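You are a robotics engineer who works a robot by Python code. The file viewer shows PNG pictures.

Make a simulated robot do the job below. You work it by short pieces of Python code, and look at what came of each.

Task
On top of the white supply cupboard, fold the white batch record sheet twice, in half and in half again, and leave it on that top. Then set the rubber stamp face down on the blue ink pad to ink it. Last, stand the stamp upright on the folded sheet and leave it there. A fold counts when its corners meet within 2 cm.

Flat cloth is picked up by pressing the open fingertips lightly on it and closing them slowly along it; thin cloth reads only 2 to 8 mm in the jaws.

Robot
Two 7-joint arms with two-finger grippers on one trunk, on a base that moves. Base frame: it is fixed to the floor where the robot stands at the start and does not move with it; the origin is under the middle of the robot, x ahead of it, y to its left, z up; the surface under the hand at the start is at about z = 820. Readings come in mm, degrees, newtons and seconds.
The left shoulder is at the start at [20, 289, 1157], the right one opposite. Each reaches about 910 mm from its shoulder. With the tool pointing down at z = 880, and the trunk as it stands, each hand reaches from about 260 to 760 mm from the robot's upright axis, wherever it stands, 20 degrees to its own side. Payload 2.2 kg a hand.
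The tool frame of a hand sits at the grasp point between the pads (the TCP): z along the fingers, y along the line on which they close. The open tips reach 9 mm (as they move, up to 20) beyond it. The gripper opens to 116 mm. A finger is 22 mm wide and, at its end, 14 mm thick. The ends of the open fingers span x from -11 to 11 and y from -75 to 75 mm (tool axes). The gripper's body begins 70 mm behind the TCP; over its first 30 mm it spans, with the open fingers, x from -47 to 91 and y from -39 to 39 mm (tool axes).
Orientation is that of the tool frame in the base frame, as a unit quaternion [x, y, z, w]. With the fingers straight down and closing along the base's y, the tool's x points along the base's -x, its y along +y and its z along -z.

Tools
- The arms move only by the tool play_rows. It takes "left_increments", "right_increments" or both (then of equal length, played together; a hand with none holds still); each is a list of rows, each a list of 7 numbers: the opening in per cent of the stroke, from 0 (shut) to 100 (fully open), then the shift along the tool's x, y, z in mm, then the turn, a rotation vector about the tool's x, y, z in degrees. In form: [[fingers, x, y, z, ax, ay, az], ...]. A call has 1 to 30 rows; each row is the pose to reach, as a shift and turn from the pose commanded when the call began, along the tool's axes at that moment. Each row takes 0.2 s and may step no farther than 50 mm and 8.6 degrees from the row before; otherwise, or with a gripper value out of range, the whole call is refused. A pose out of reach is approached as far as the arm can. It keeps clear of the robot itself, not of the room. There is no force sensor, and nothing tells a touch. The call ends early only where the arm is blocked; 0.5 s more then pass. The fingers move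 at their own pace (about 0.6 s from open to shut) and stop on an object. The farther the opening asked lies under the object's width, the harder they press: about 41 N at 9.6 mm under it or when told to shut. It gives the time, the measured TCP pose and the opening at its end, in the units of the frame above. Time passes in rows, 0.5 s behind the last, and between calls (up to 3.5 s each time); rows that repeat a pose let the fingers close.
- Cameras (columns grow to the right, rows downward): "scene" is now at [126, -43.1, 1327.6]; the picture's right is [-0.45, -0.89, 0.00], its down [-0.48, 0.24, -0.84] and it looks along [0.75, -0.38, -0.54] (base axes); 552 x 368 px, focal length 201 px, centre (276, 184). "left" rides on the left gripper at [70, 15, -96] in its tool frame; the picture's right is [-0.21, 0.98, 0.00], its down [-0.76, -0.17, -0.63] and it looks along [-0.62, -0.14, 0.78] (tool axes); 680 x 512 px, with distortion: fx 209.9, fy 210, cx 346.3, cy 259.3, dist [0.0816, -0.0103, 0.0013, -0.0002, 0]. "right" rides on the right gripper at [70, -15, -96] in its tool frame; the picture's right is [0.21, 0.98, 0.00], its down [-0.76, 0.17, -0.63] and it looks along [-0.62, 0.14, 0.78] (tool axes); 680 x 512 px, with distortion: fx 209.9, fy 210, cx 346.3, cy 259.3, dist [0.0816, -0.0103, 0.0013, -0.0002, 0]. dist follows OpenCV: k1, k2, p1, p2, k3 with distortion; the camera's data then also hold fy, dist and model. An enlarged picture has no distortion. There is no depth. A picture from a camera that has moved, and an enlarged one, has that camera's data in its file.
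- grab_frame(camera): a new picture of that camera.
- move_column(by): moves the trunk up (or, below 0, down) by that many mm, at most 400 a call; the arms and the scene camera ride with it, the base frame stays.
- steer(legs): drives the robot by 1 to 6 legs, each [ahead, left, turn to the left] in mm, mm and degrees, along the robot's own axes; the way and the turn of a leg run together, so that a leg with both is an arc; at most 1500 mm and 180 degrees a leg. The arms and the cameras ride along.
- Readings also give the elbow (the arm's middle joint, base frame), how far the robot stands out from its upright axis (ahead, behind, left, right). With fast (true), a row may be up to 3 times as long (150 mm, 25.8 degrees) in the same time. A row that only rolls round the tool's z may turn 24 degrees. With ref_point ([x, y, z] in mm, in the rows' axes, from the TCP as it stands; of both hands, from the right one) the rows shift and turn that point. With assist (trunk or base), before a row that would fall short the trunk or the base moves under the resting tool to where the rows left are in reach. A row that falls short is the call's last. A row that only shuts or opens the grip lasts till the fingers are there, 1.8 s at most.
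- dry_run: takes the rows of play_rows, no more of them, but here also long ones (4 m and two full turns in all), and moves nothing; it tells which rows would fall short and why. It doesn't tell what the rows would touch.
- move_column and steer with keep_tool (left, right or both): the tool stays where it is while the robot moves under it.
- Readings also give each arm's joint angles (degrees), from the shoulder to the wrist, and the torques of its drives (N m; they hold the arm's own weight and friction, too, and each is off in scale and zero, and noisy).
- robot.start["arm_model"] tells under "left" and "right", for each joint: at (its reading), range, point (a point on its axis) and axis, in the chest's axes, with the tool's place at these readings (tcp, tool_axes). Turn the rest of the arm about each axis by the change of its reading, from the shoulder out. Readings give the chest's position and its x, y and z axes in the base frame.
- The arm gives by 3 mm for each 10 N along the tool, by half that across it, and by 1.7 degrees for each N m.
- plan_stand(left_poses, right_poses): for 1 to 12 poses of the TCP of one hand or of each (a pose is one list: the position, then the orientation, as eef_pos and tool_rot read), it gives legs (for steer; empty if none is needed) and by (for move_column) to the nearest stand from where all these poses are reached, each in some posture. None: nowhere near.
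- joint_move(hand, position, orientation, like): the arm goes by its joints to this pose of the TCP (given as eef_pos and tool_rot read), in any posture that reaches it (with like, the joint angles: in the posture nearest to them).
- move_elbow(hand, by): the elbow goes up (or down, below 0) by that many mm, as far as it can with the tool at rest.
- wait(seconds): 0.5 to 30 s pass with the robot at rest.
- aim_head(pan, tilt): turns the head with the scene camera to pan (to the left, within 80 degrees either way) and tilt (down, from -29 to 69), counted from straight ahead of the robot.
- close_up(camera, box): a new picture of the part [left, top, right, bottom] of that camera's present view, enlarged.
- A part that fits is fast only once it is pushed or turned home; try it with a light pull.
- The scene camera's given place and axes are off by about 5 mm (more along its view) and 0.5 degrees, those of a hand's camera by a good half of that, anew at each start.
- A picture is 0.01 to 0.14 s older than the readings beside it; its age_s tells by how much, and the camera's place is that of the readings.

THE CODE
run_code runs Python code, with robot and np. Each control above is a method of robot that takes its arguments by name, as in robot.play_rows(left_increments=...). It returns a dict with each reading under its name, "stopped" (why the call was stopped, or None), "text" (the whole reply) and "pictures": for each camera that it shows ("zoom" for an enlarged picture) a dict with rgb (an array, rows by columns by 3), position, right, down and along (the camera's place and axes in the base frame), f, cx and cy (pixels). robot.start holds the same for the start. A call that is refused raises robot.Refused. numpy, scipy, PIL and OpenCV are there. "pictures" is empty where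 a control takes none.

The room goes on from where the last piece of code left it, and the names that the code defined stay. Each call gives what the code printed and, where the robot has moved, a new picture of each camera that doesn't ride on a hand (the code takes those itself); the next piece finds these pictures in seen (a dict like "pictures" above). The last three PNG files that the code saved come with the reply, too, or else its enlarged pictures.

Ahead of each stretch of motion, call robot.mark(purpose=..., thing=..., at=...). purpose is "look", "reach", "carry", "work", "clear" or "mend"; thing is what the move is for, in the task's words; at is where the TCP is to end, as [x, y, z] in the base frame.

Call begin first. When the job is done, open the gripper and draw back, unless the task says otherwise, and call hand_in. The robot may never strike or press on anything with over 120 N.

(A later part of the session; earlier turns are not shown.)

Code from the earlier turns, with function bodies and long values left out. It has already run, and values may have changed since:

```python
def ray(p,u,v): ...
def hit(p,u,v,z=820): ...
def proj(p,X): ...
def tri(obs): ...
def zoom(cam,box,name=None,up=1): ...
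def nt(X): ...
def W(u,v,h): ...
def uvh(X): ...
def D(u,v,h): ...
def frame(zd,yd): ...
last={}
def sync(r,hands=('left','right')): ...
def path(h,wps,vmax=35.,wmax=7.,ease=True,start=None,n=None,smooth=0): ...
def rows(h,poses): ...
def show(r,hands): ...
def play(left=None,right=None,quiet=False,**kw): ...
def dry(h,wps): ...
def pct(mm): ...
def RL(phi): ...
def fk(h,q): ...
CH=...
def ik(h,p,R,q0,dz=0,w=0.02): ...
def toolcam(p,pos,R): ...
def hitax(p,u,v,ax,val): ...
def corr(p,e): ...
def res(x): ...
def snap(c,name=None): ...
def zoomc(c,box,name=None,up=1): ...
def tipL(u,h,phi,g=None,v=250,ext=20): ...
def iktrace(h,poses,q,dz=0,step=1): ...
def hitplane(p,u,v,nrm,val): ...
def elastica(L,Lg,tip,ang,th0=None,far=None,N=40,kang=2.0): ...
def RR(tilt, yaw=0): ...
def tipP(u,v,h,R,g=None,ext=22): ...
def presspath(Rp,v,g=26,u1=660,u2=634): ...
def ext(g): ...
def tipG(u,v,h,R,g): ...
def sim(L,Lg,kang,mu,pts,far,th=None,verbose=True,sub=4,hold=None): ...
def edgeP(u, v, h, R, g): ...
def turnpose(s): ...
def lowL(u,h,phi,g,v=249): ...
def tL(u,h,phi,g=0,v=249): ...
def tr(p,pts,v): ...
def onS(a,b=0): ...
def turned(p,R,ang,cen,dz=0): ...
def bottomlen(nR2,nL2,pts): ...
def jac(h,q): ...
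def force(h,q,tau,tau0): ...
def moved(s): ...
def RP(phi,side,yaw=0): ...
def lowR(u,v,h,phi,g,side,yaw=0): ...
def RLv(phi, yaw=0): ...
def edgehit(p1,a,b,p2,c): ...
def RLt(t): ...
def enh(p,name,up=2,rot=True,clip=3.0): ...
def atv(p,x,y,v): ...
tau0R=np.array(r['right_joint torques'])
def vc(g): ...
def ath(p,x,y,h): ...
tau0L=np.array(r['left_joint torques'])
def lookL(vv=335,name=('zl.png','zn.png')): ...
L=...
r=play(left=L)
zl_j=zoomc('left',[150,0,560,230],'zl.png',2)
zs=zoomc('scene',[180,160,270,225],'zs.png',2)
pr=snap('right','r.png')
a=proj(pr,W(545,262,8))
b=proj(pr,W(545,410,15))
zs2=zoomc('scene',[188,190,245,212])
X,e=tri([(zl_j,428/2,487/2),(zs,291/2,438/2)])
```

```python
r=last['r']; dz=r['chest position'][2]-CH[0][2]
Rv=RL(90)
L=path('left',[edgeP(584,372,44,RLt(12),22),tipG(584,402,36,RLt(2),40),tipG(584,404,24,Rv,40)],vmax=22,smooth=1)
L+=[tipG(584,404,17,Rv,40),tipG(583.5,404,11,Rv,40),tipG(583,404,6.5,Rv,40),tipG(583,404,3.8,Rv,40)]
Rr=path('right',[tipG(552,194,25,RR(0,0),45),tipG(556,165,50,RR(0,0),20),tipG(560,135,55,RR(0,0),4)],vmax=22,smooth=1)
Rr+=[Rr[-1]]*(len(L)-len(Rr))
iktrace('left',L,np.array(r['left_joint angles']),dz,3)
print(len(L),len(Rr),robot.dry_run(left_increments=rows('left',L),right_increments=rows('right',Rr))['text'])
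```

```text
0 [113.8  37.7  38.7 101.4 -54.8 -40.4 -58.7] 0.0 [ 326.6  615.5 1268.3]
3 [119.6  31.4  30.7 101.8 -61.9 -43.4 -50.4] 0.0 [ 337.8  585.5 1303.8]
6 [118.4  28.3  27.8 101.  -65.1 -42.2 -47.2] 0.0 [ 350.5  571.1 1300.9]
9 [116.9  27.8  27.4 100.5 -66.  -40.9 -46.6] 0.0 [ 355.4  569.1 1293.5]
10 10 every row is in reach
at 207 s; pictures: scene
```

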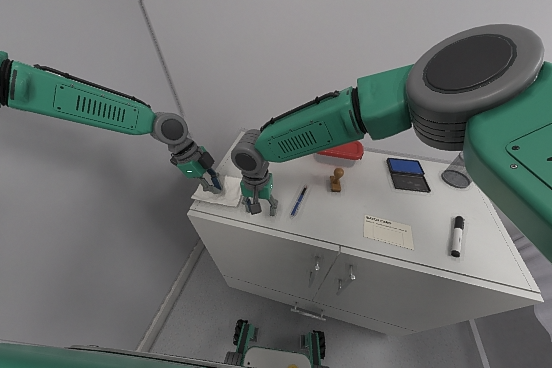

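```python
robot.mark(purpose='mend',thing='batch record sheet (press the crease\'s left end, draw the sheet back from the edge)',at=[float(x) for x in tipG(590,286,3.8,Rv,40)[0]])
r=play(left=L,right=Rr)
print('FL',force('left',np.array(r['left_joint angles']),r['left_joint torques'],tau0L))
zl_k=zoomc('left',[270,160,490,280],'zl.png',2)
zs=zoomc('scene',[180,160,270,225],'zs.png',2)
```

```text
left uvh [581.7 402.   25.3] err [-1.3 -2.   1.1] rot err 0.4 gap 44.5 elbow nt [ 353.9  569.4 1299.9] q [117.6, 27.9, 27.3, 101.7, -66.6, -40.4, -45.3] tau [20.74, -1.26, 1.33, -3.64, -0.13, 0.2, -0.3]
right uvh [560.  134.7  71.3] err [-0.  -0.3 -1.2] rot err 0.3 gap 3.3 elbow nt [ 500.4 -110.7 1274.1] q [109.2, -2.2, 54.9, 89.8, -67.2, -56.5, 83.5] tau [21.91, 3.11, 7.37, -3.72, 0.08, 0.18, 0.04]
chest [129.5, 28.2, 1169.5] stopped None
FL [-2.9 -3.6  5.8]
at 210 s; pictures: scene, zl.png, zs.png
```

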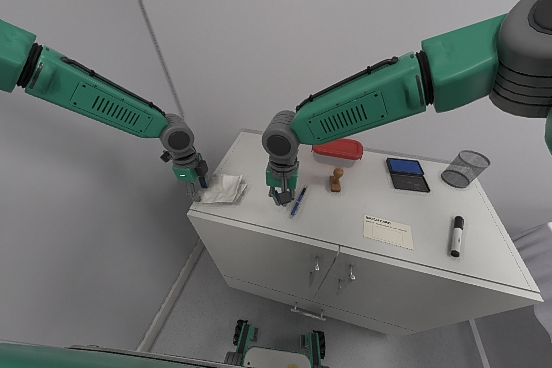

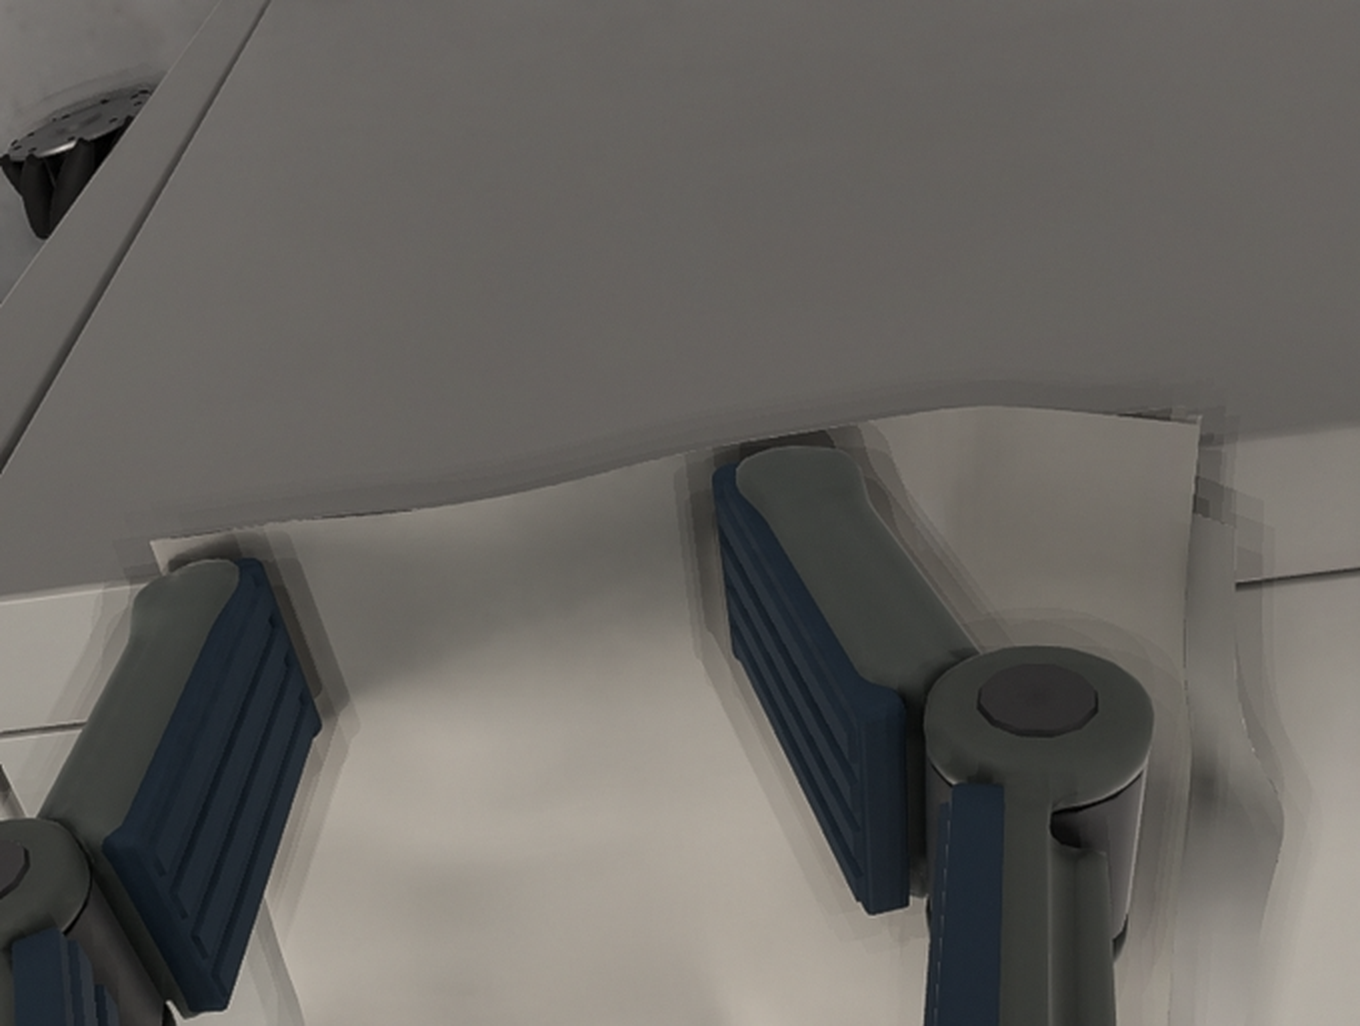

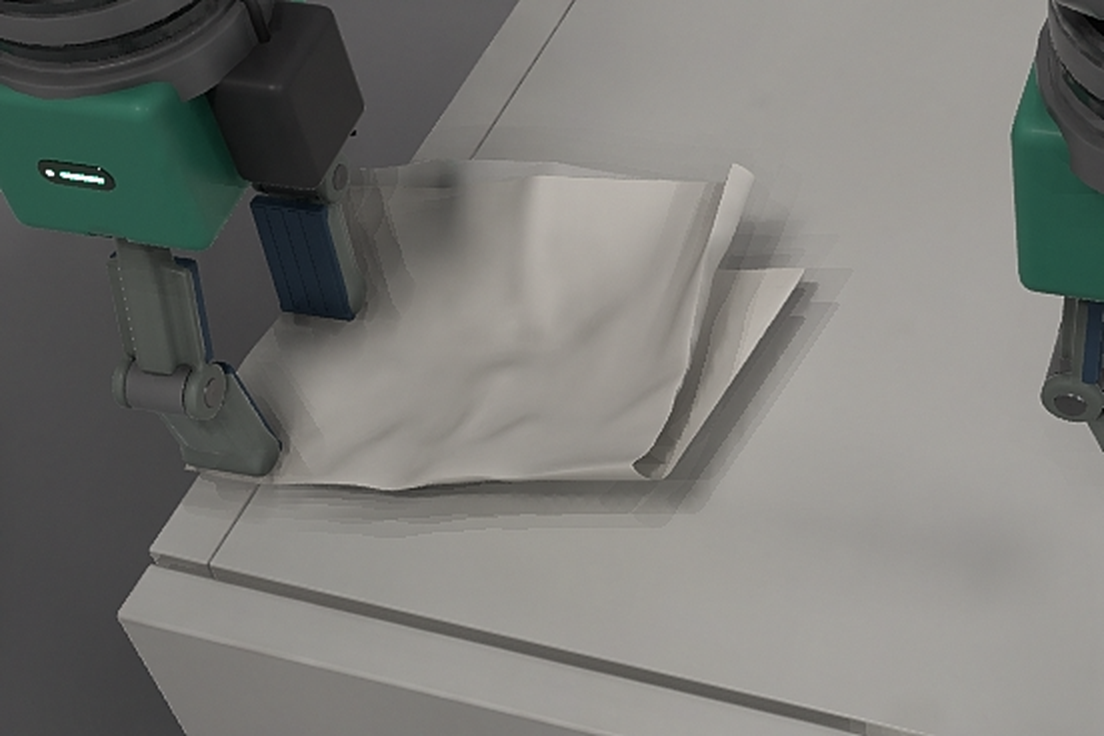

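```python
L=path('left',[tipG(590,290,3.8,Rv,40)],vmax=16)
L+=[tipG(590,290,7,Rv,40),tipG(590,290,16,Rv,40),tipG(588,292,28,RLt(3),40),edgeP(586,306,34,RLt(9),40),edgeP(586,310,34,RLt(16),40),edgeP(586,312,32,RLt(22),40)]
print(len(L),robot.dry_run(left_increments=rows('left',L))['text'])
r=play(left=L)
pl=snap('left','l.png')
zl_m=zoomc('left',[255,165,475,275],'zl.png',2)
zs=zoomc('scene',[215,160,305,230],'zs.png',2)
```

```text
15 every row is in reach
left uvh [584.5 309.5  52.4] err [-1.5  0.1 -2.6] rot err 0.4 gap 44.5 elbow nt [ 340.4  605.4 1259. ] q [111.1, 35.7, 42.5, 102.3, -55.3, -37.9, -55.0] tau [24.37, -1.72, 4.63, -1.46, 0.23, 0.27, -0.3]
chest [131.9, 29.7, 1168.6] stopped None
at 214 s; pictures: scene, l.png, zl.png, zs.png
```

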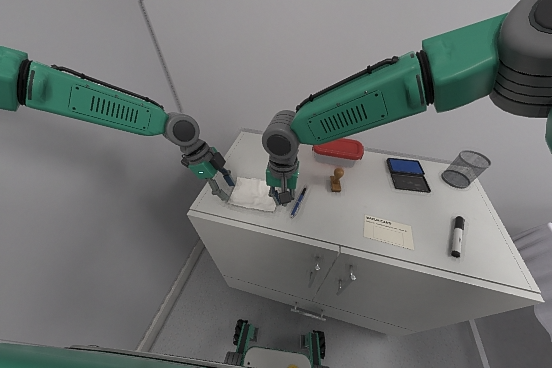

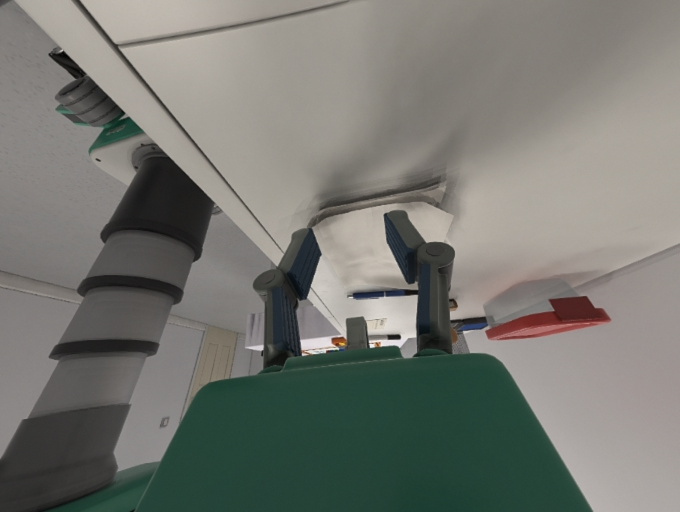

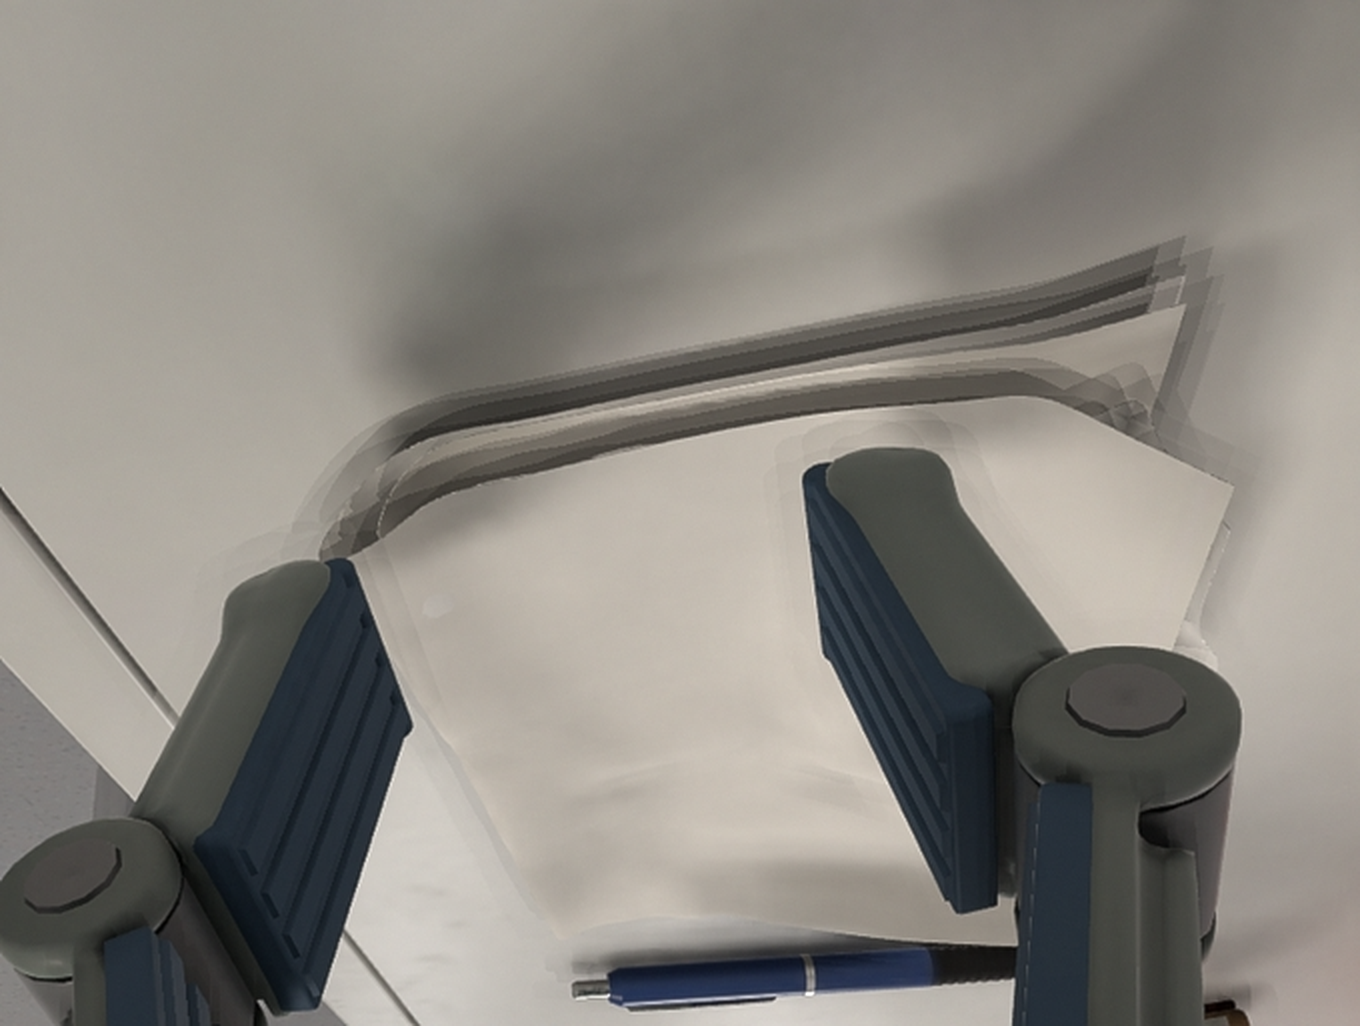

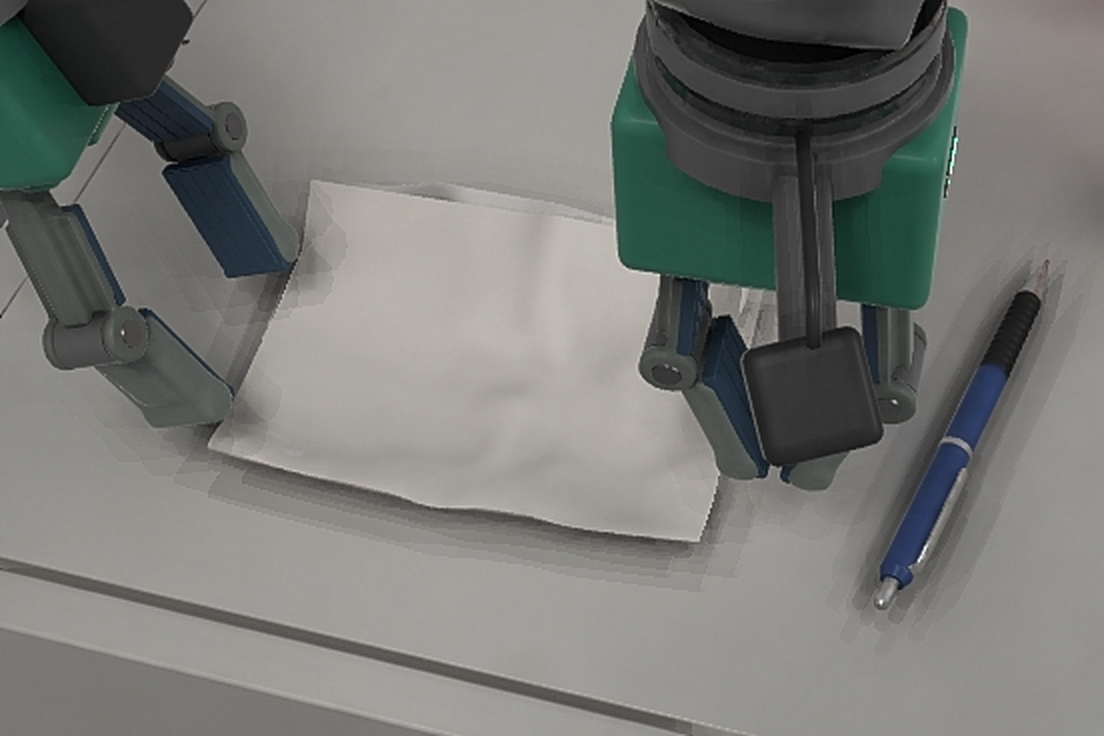

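```python
X,e=tri([(zl_m,1232/2,487/2),(zs,311/2,181/2)]); print('L4',uvh(X),e)
X,e=tri([(zl_m,330/2,562/2),(zs,208/2,447/2)]); print('nose',uvh(X),e)
print('L1',ath(zl_m,1185/2,272/2,5),'L2',ath(zl_m,1185/2,305/2,9),'kink',ath(zl_m,1132/2,400/2,12),'L3',ath(zl_m,1228/2,528/2,30))
print('base',ath(zl_m,420/2,440/2,4),'inner',ath(zl_m,378/2,520/2,12), 'L4bend',ath(zl_m,1030/2,396/2,18))
zc2=zoomc('left',[410,172,465,235]); enh(zc2,'zc.png')
zn7=zoomc('left',[298,190,358,235]); enh(zn7,'zn.png')
zr8=zoomc('right',[330,170,600,380],'zr.png',2)
```

```text
L4 [648.3 299.8  32.3] [0.6, 0.6]
nose [554.2 300.1  19.8] [1.7, 1.7]
L1 [652.1 301.1   5. ] L2 [651.1 300.5   9. ] kink [646.5 290.5  12. ] L3 [651.7 288.7  30. ]
base [566.2 298.1   4. ] inner [559.8 294.9  12. ] L4bend [632.8 301.5  18. ]
at 214 s; pictures: zc.png, zn.png, zr.png
```

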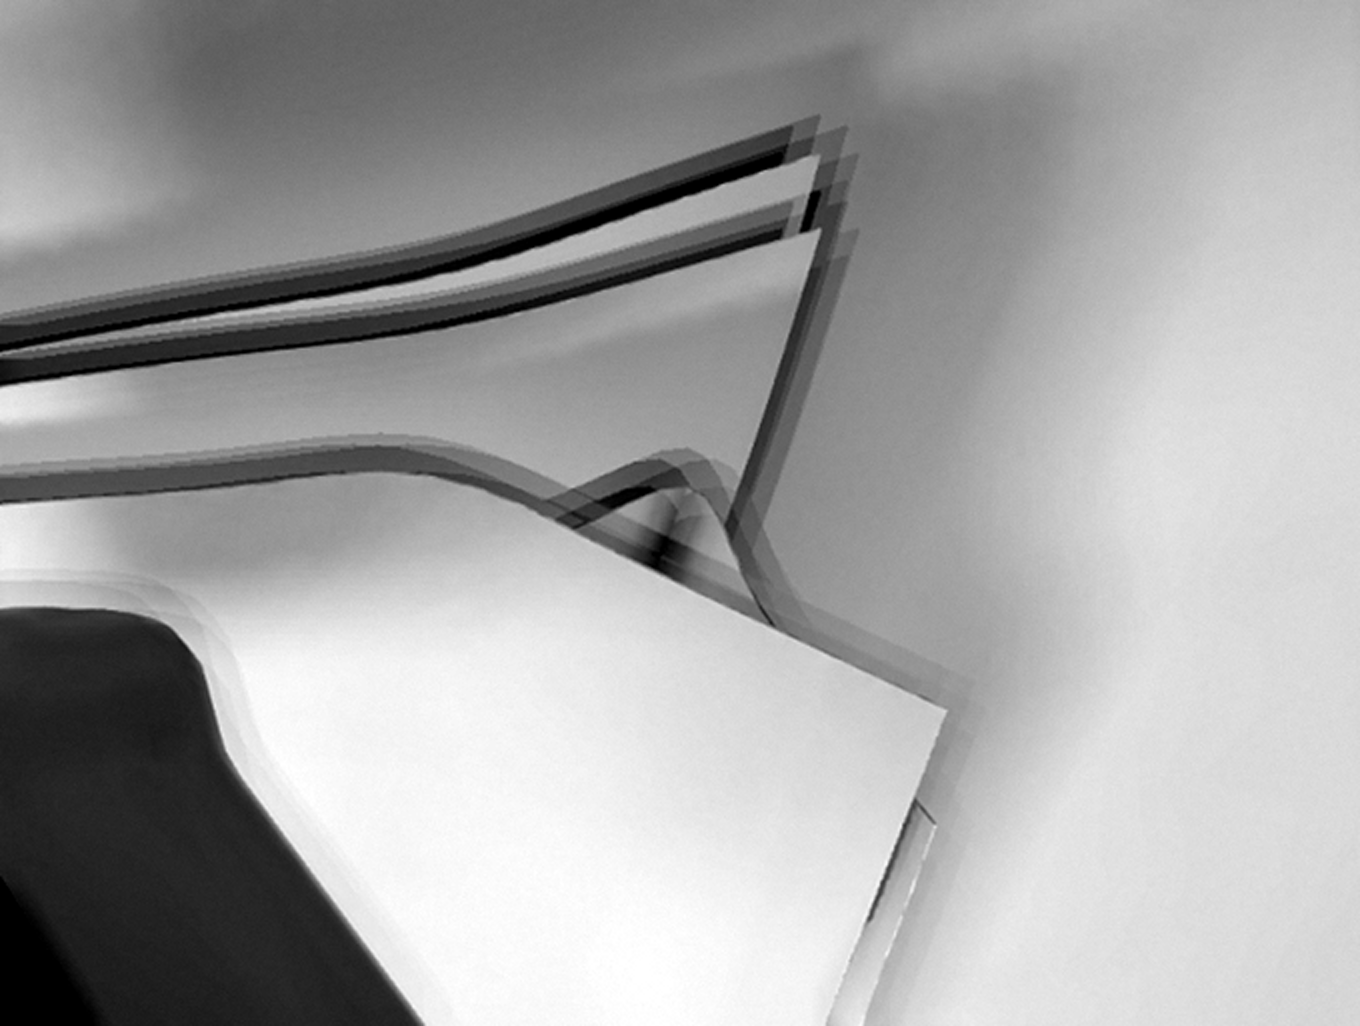

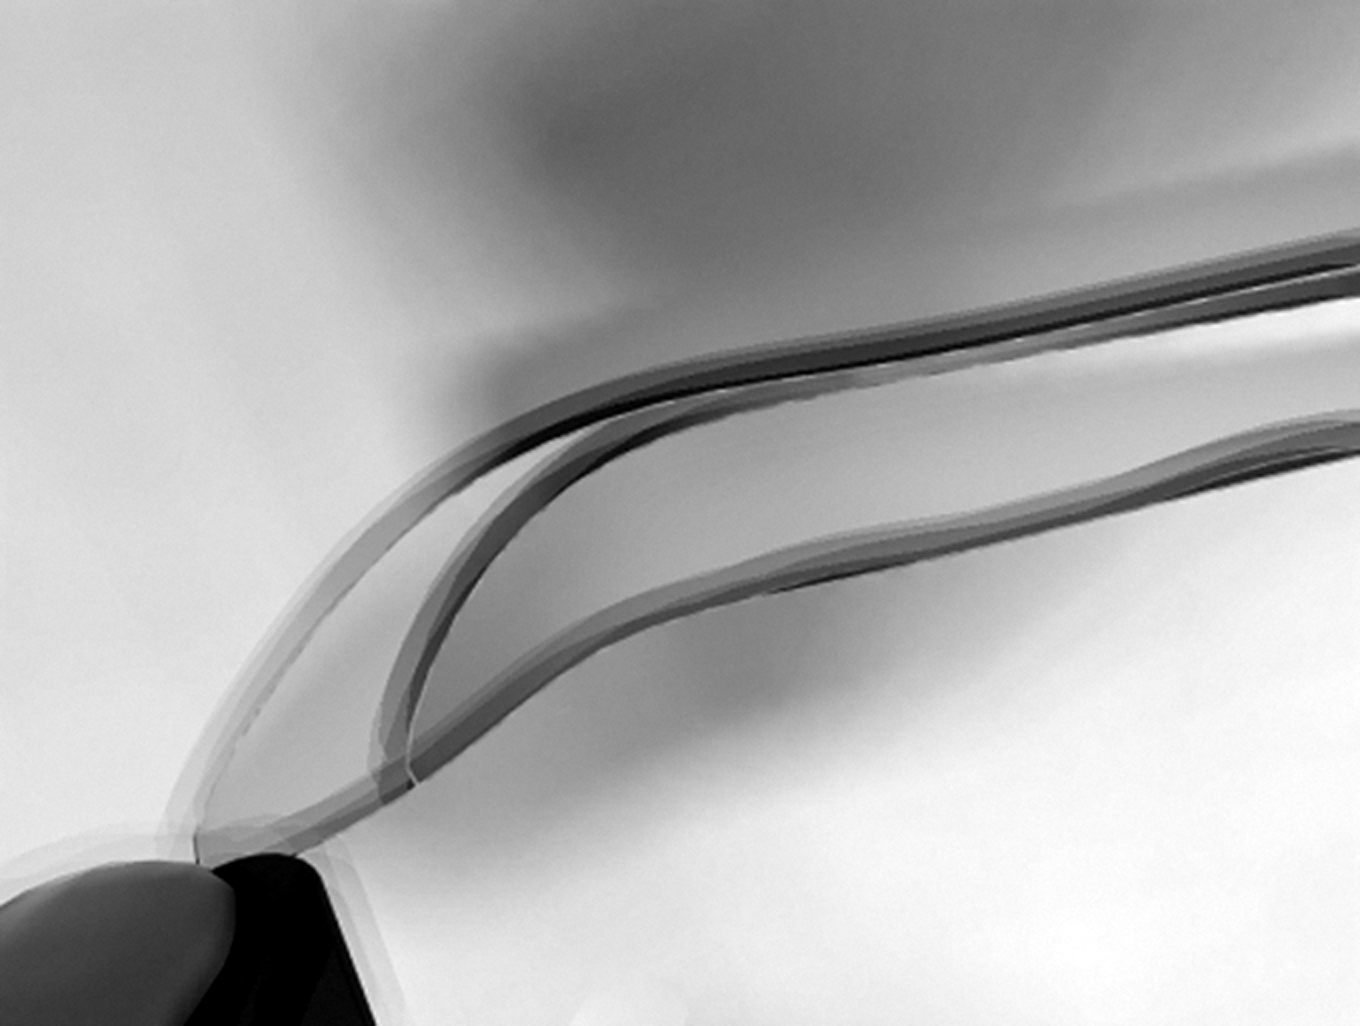

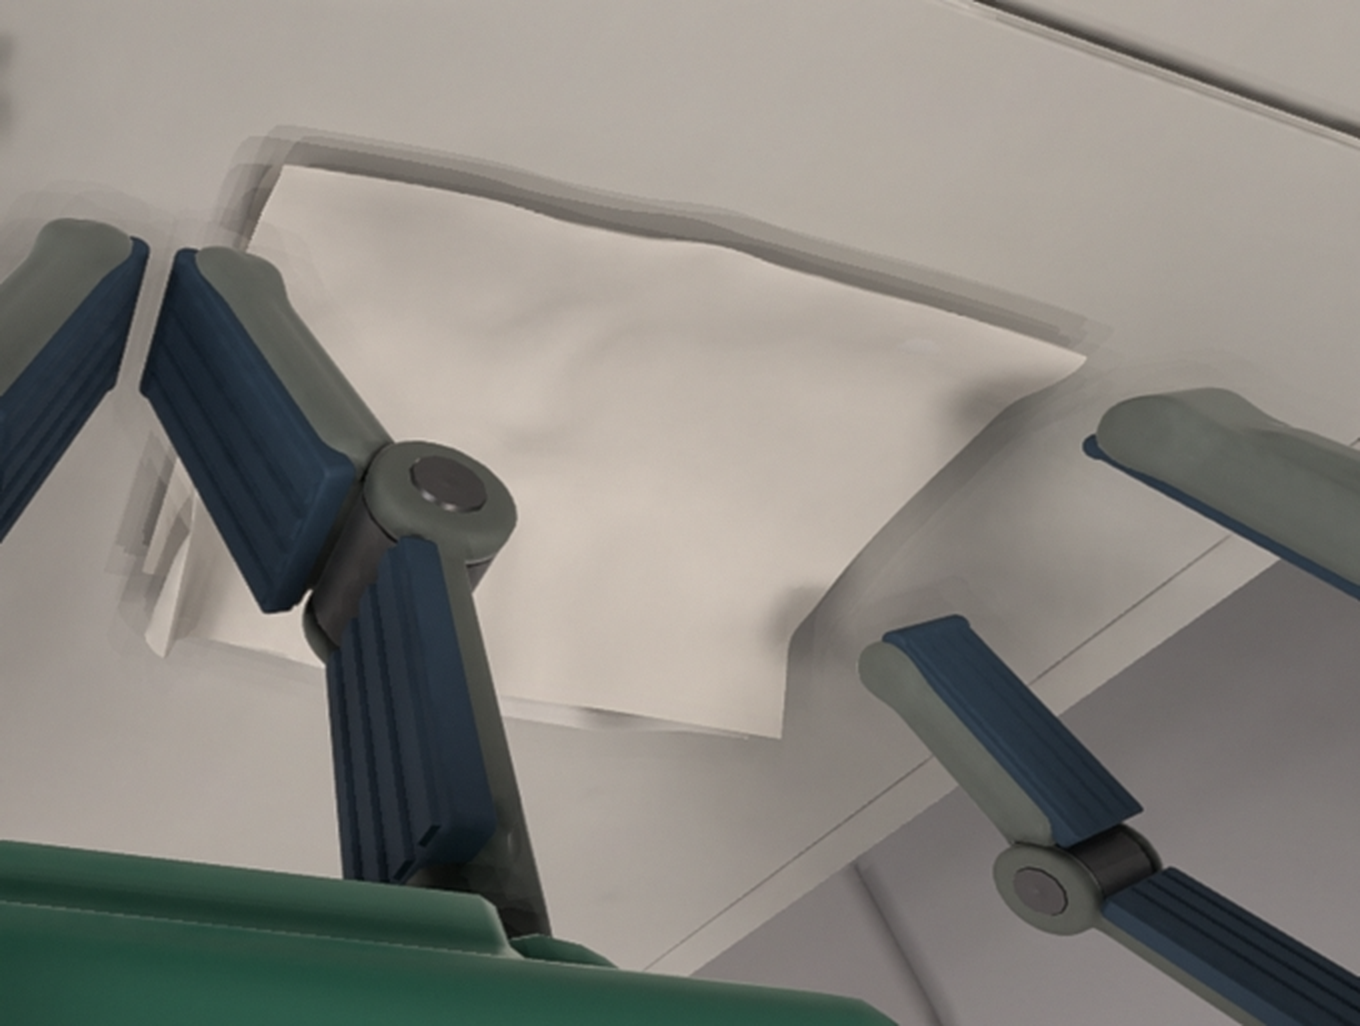

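```python
g=22
L=path('left',[edgeP(606,306,44,RLt(13),30),tipG(626,292,42,RLt(2),g),tipG(631,291,36,Rv,g)],vmax=20,smooth=1)
L+=[tipG(u,291,h,Rv,g) for u,h in [(633,31),(637,27),(641,21),(643.5,14),(644,8),(644,4.2)]]
robot.mark(purpose='work',thing='batch record sheet (press the corners flat)',at=[float(x) for x in L[-1][0]])
print(len(L),robot.dry_run(left_increments=rows('left',L))['text'])
r=play(left=L)
print('FL',force('left',np.array(r['left_joint angles']),r['left_joint torques'],tau0L))
zl_n=zoomc('left',[170,165,430,300],'zl.png',2)
zs=zoomc('scene',[215,160,305,230],'zs.png',2)
zr9=zoomc('right',[330,170,600,380],'zr.png',2)
```

```text
11 every row is in reach
left uvh [642.2 288.4  24.7] err [-1.8 -2.6  0.7] rot err 0.2 gap 24.3 elbow nt [ 408.7  491.2 1269.5] q [109.8, 14.0, 37.3, 86.6, -60.0, -47.2, -43.0] tau [23.74, -0.87, 1.91, -3.72, 0.09, 0.24, -0.34]
chest [129.1, 28.3, 1170.8] stopped None
FL [-2.  -2.7 -0.1]
at 216 s; pictures: scene, zl.png, zs.png, zr.png
```

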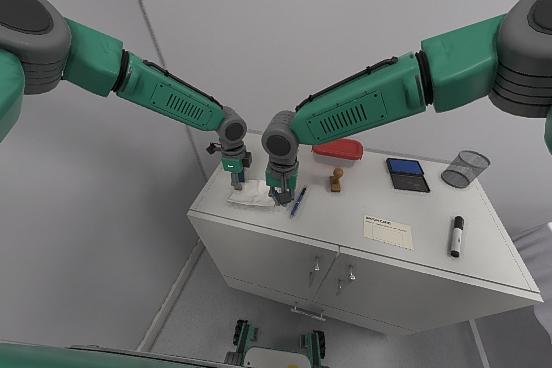

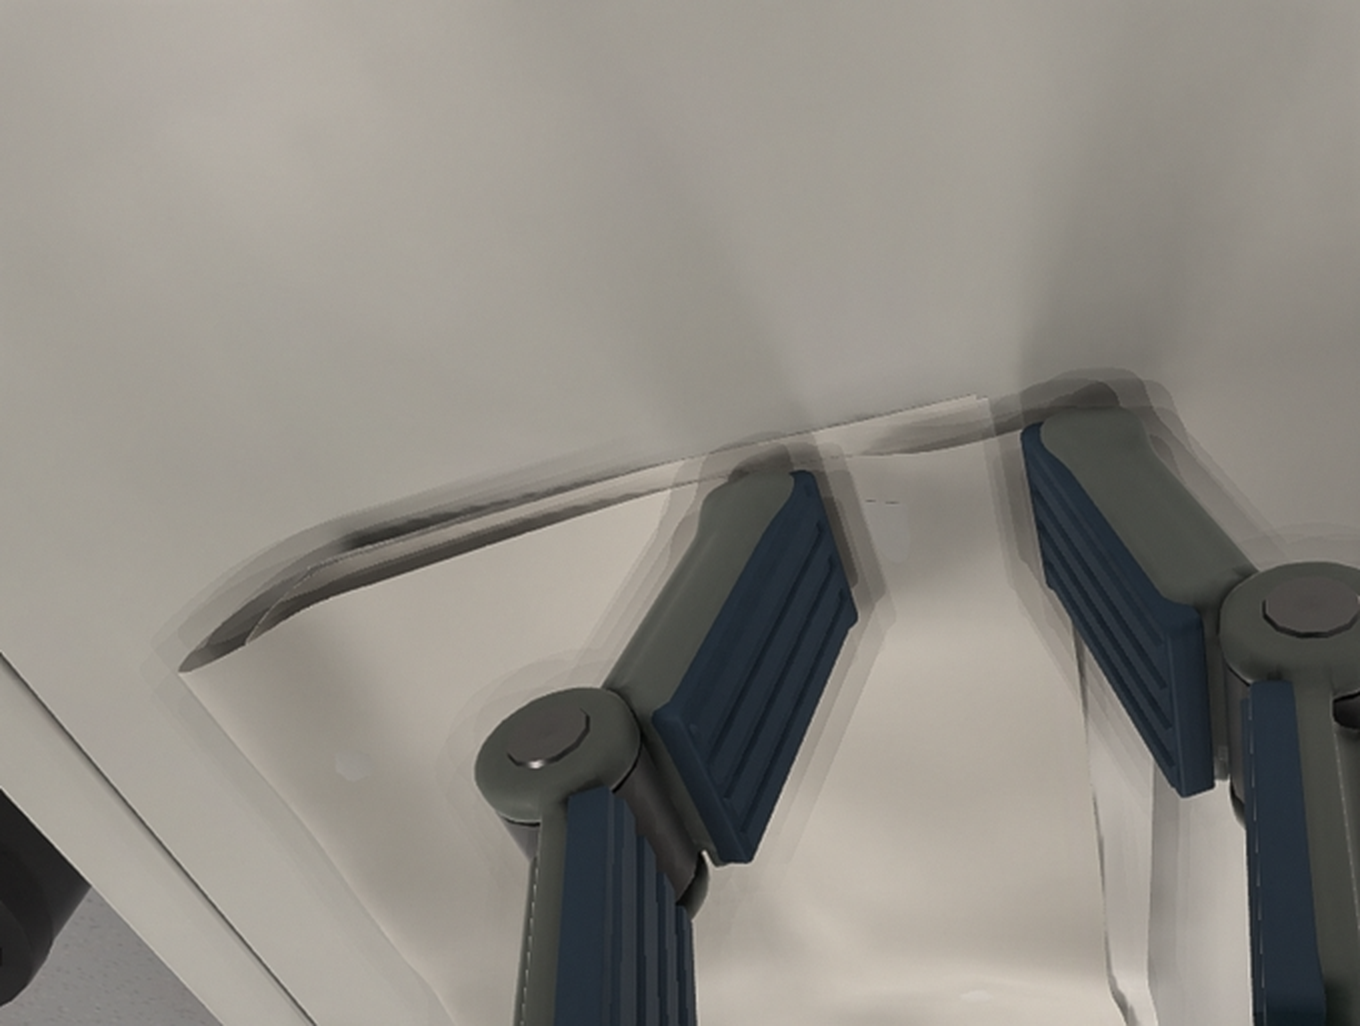

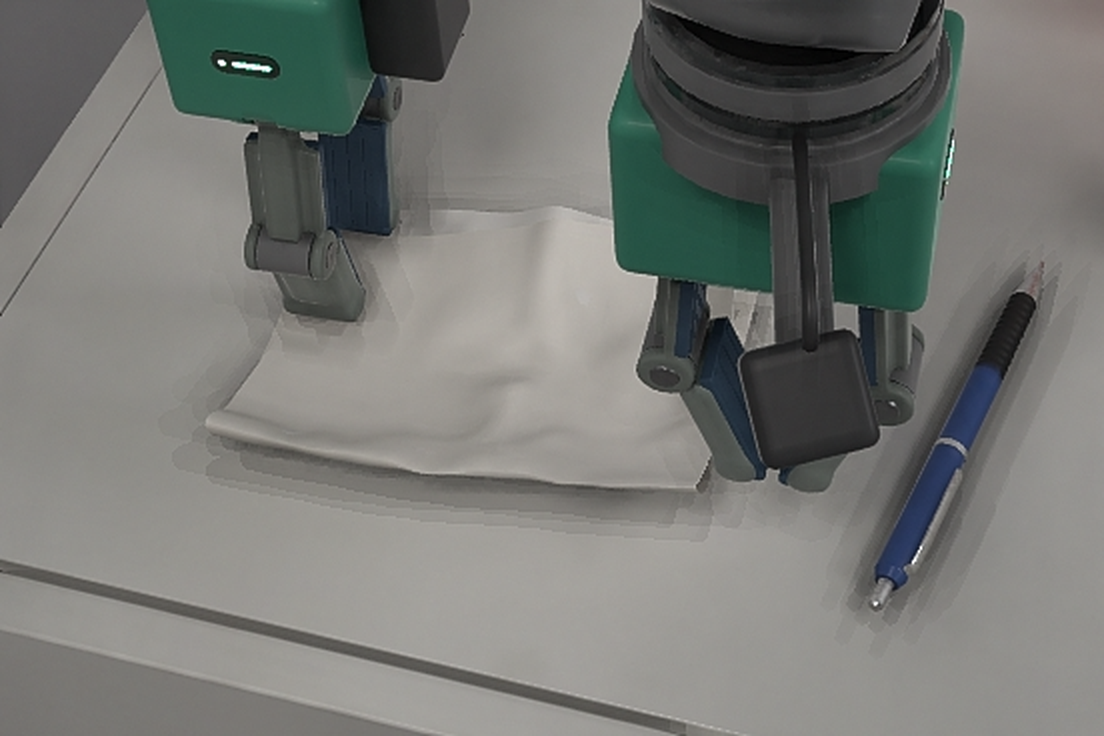

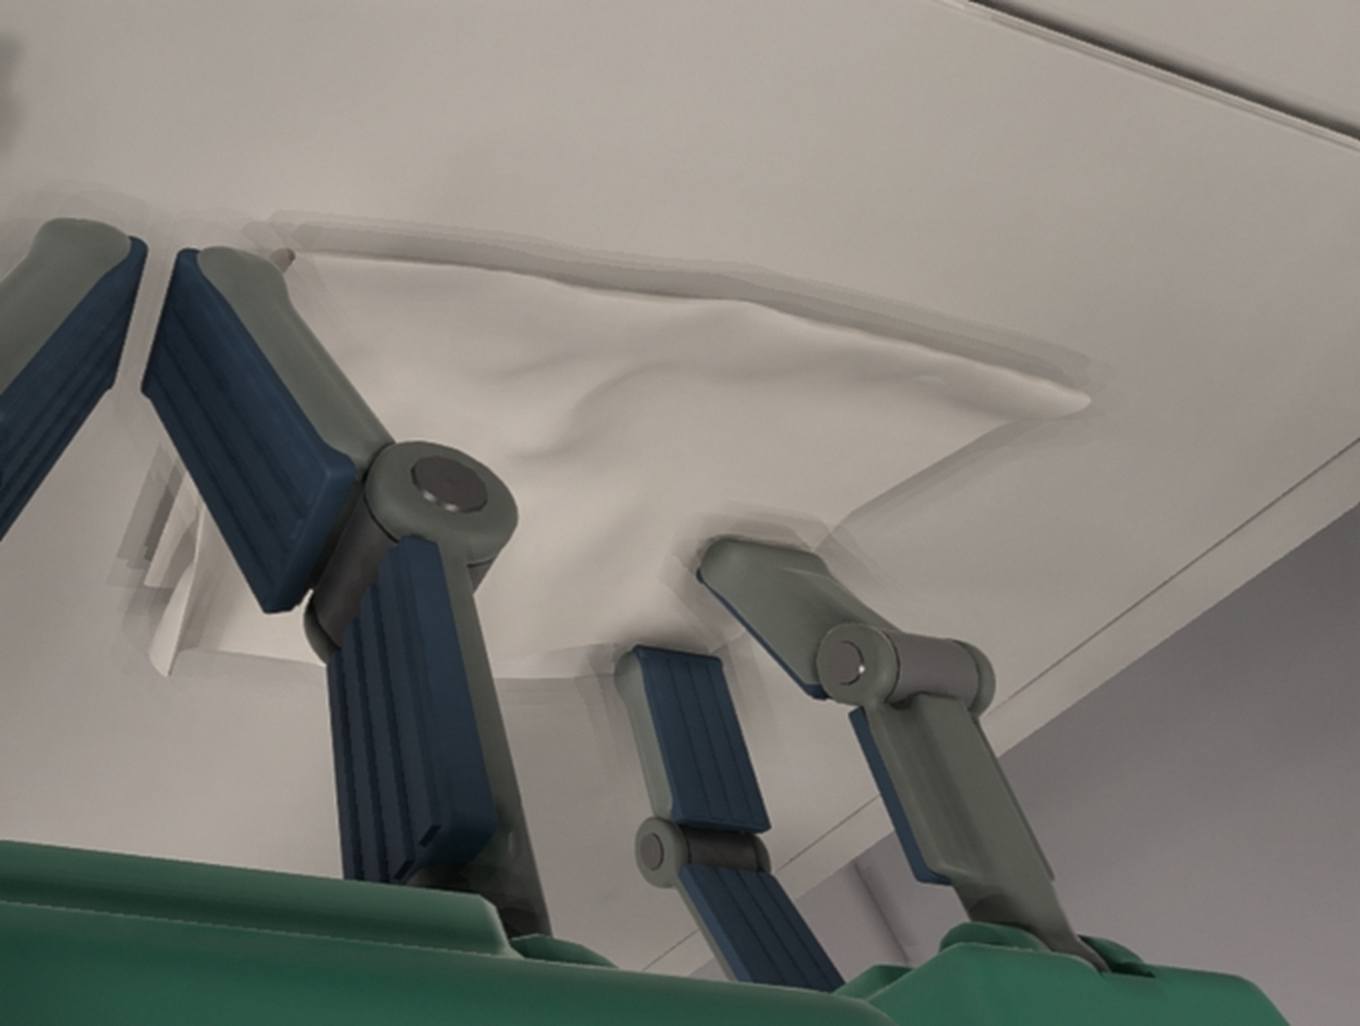

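```python
def Lpose(u,v,h,t,g): return edgeP(u,v,h,RLt(t),g)
L=[tipG(644,291,9,Rv,g),tipG(644,291,20,Rv,g),tipG(642,293,34,RLt(2),g),Lpose(634,310,40,9,g),Lpose(626,316,38,16,g),Lpose(622,318,34,22,g)]
robot.mark(purpose='clear',thing='batch record sheet',at=[float(x) for x in L[-1][0]])
r=play(left=L)
pl=snap('left'); a=proj(pl,W(550,300,15)); b=proj(pl,W(665,300,15)); print(a,b)
zl_o=zoomc('left',[int(a[0])-15,int(b[1])-35,int(b[0])+20,int(a[1])+30],'zl.png',2)
zs=zoomc('scene',[215,160,305,230],'zs.png',2)
zr9=zoomc('right',[330,170,600,380],'zr.png',2)
```

```text
left uvh [621.6 314.7  54.7] err [-0.4 -0.5 -1.8] rot err 0.3 gap 23.8 elbow nt [ 350.6  597.3 1249.9] q [108.0, 33.9, 45.6, 93.6, -51.5, -42.4, -60.6] tau [26.09, -0.87, 4.9, -2.22, 0.19, 0.5, -0.2]
chest [129.9, 29.5, 1170.9] stopped None
[257.7 235.8] [408.9 206.1]
at 218 s; pictures: scene, zl.png, zs.png, zr.png
```

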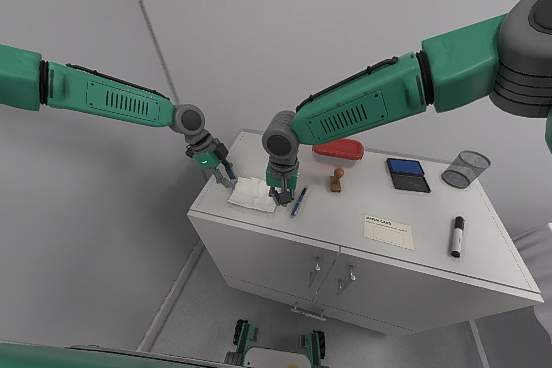

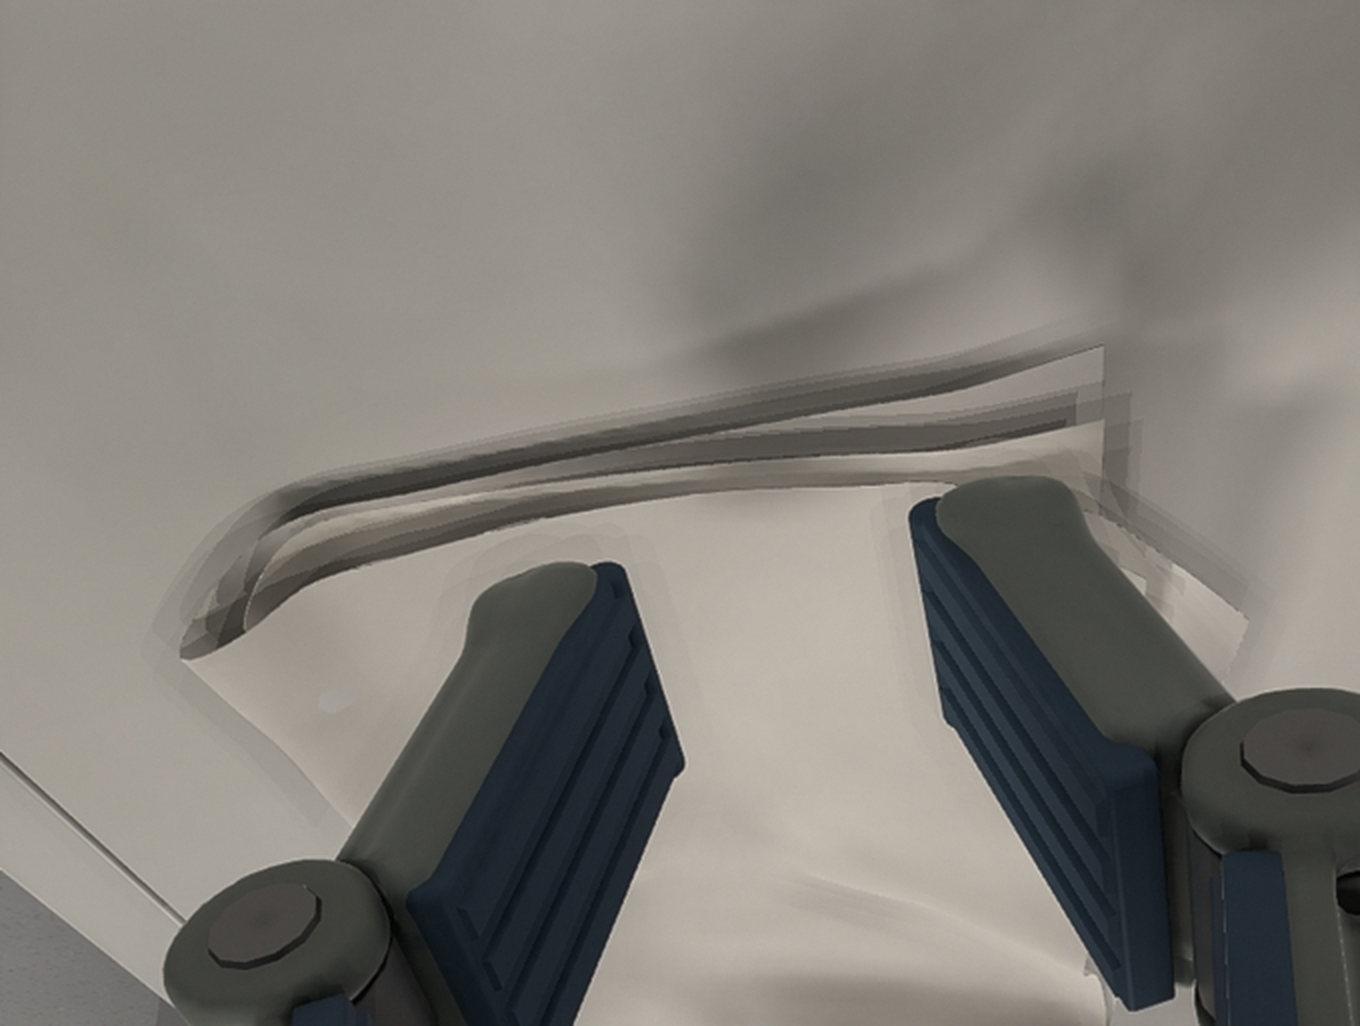

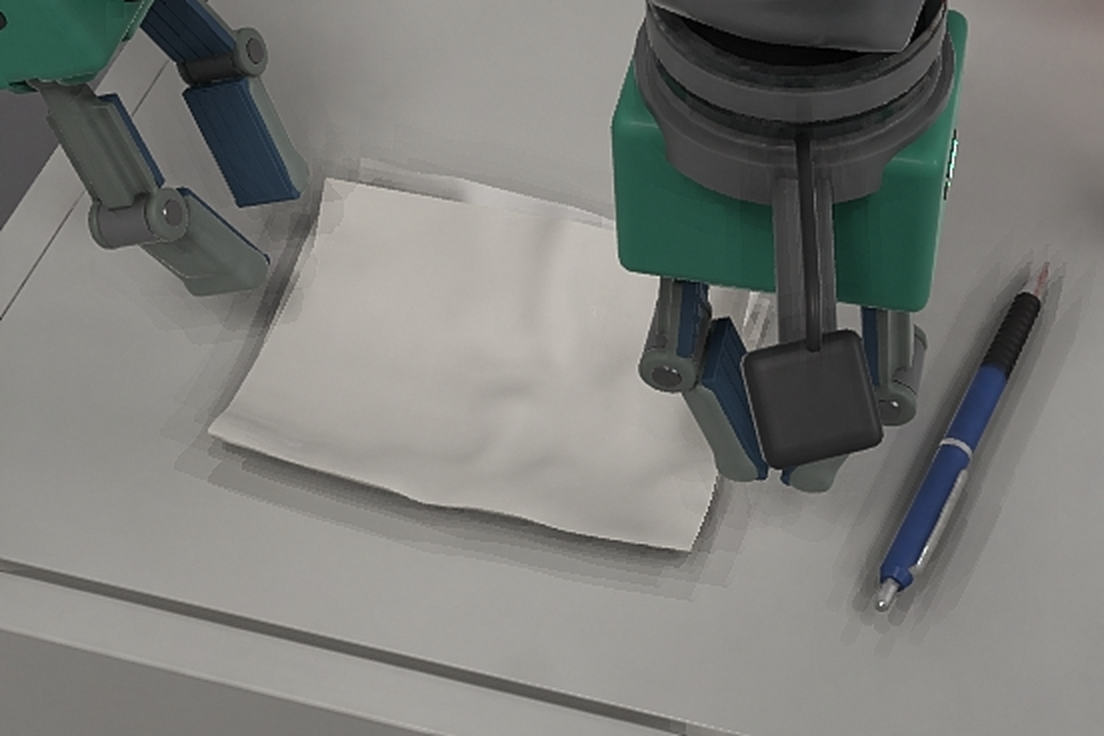

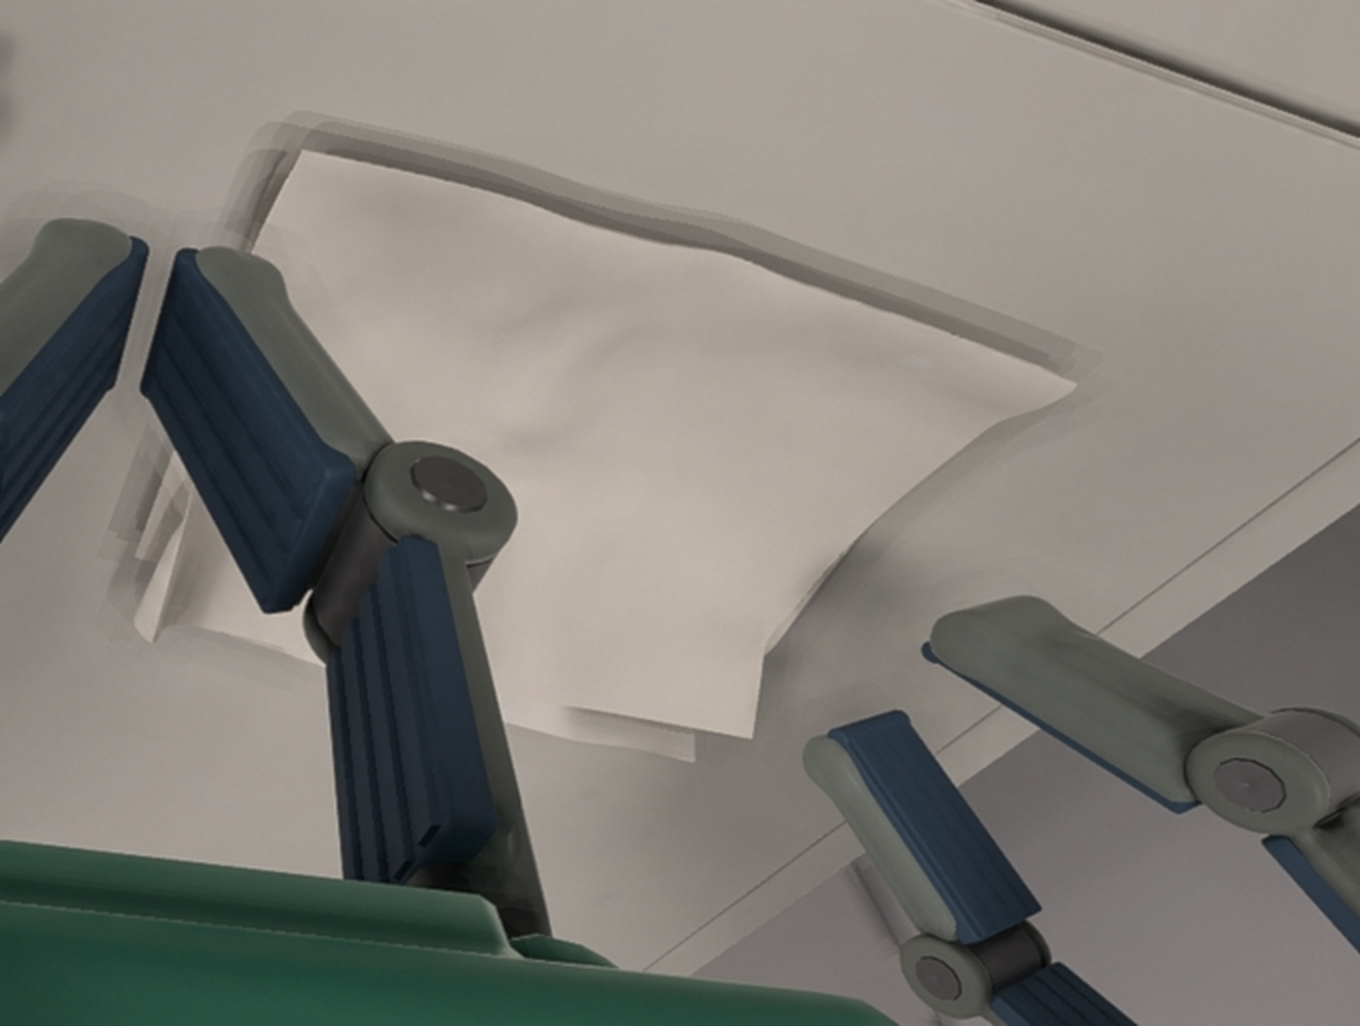

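```python
for n,o in dict(L3a=[(zl_o,1249/2,620/2),(zs,361/2,157/2)],L3b=[(zl_o,1249/2,620/2),(zs,361/2,157/2),(zr9,695/2,762/2)],L4=[(zs,325/2,177/2),(zr9,753/2,739/2)],nose=[(zl_o,182/2,657/2),(zs,208/2,432/2),(zr9,1076/2,384/2)],L4bend=[(zl_o,945/2,483/2),(zr9,765/2,655/2)]).items():
    X,e=tri(o); print(n,uvh(X),e)
for n,x,y in [('L1',1103,346),('L2',1103,420)]: print(n,[atv(zl_o,x/2,y/2,v) for v in (294,297,300,303)])
zc3=zoomc('left',[365,180,420,235]); enh(zc3,'zc.png')
```

```text
L3a [664.6 288.9  29.6] [0.7, 0.7]
L3b [664.7 288.6  29.2] [0.8, 0.7, 0.5]
L4 [655.9 298.5  26.8] [0.2, 0.2]
nose [559.  302.2  19.7] [0.8, 0.9, 0.2]
L4bend [639.7 297.9  14.7] [1.3, 1.3]
L1 [array([657.3, 294. ,  -3.5]), array([656.8, 297. ,  -0.7]), array([656.3, 300. ,   2.2]), array([655.8, 303. ,   5. ])]
L2 [array([655.5, 294. ,   6.4]), array([655., 297.,   9.]), array([654.5, 300. ,  11.6]), array([654.1, 303. ,  14.2])]
at 218 s; pictures: zc.png
```

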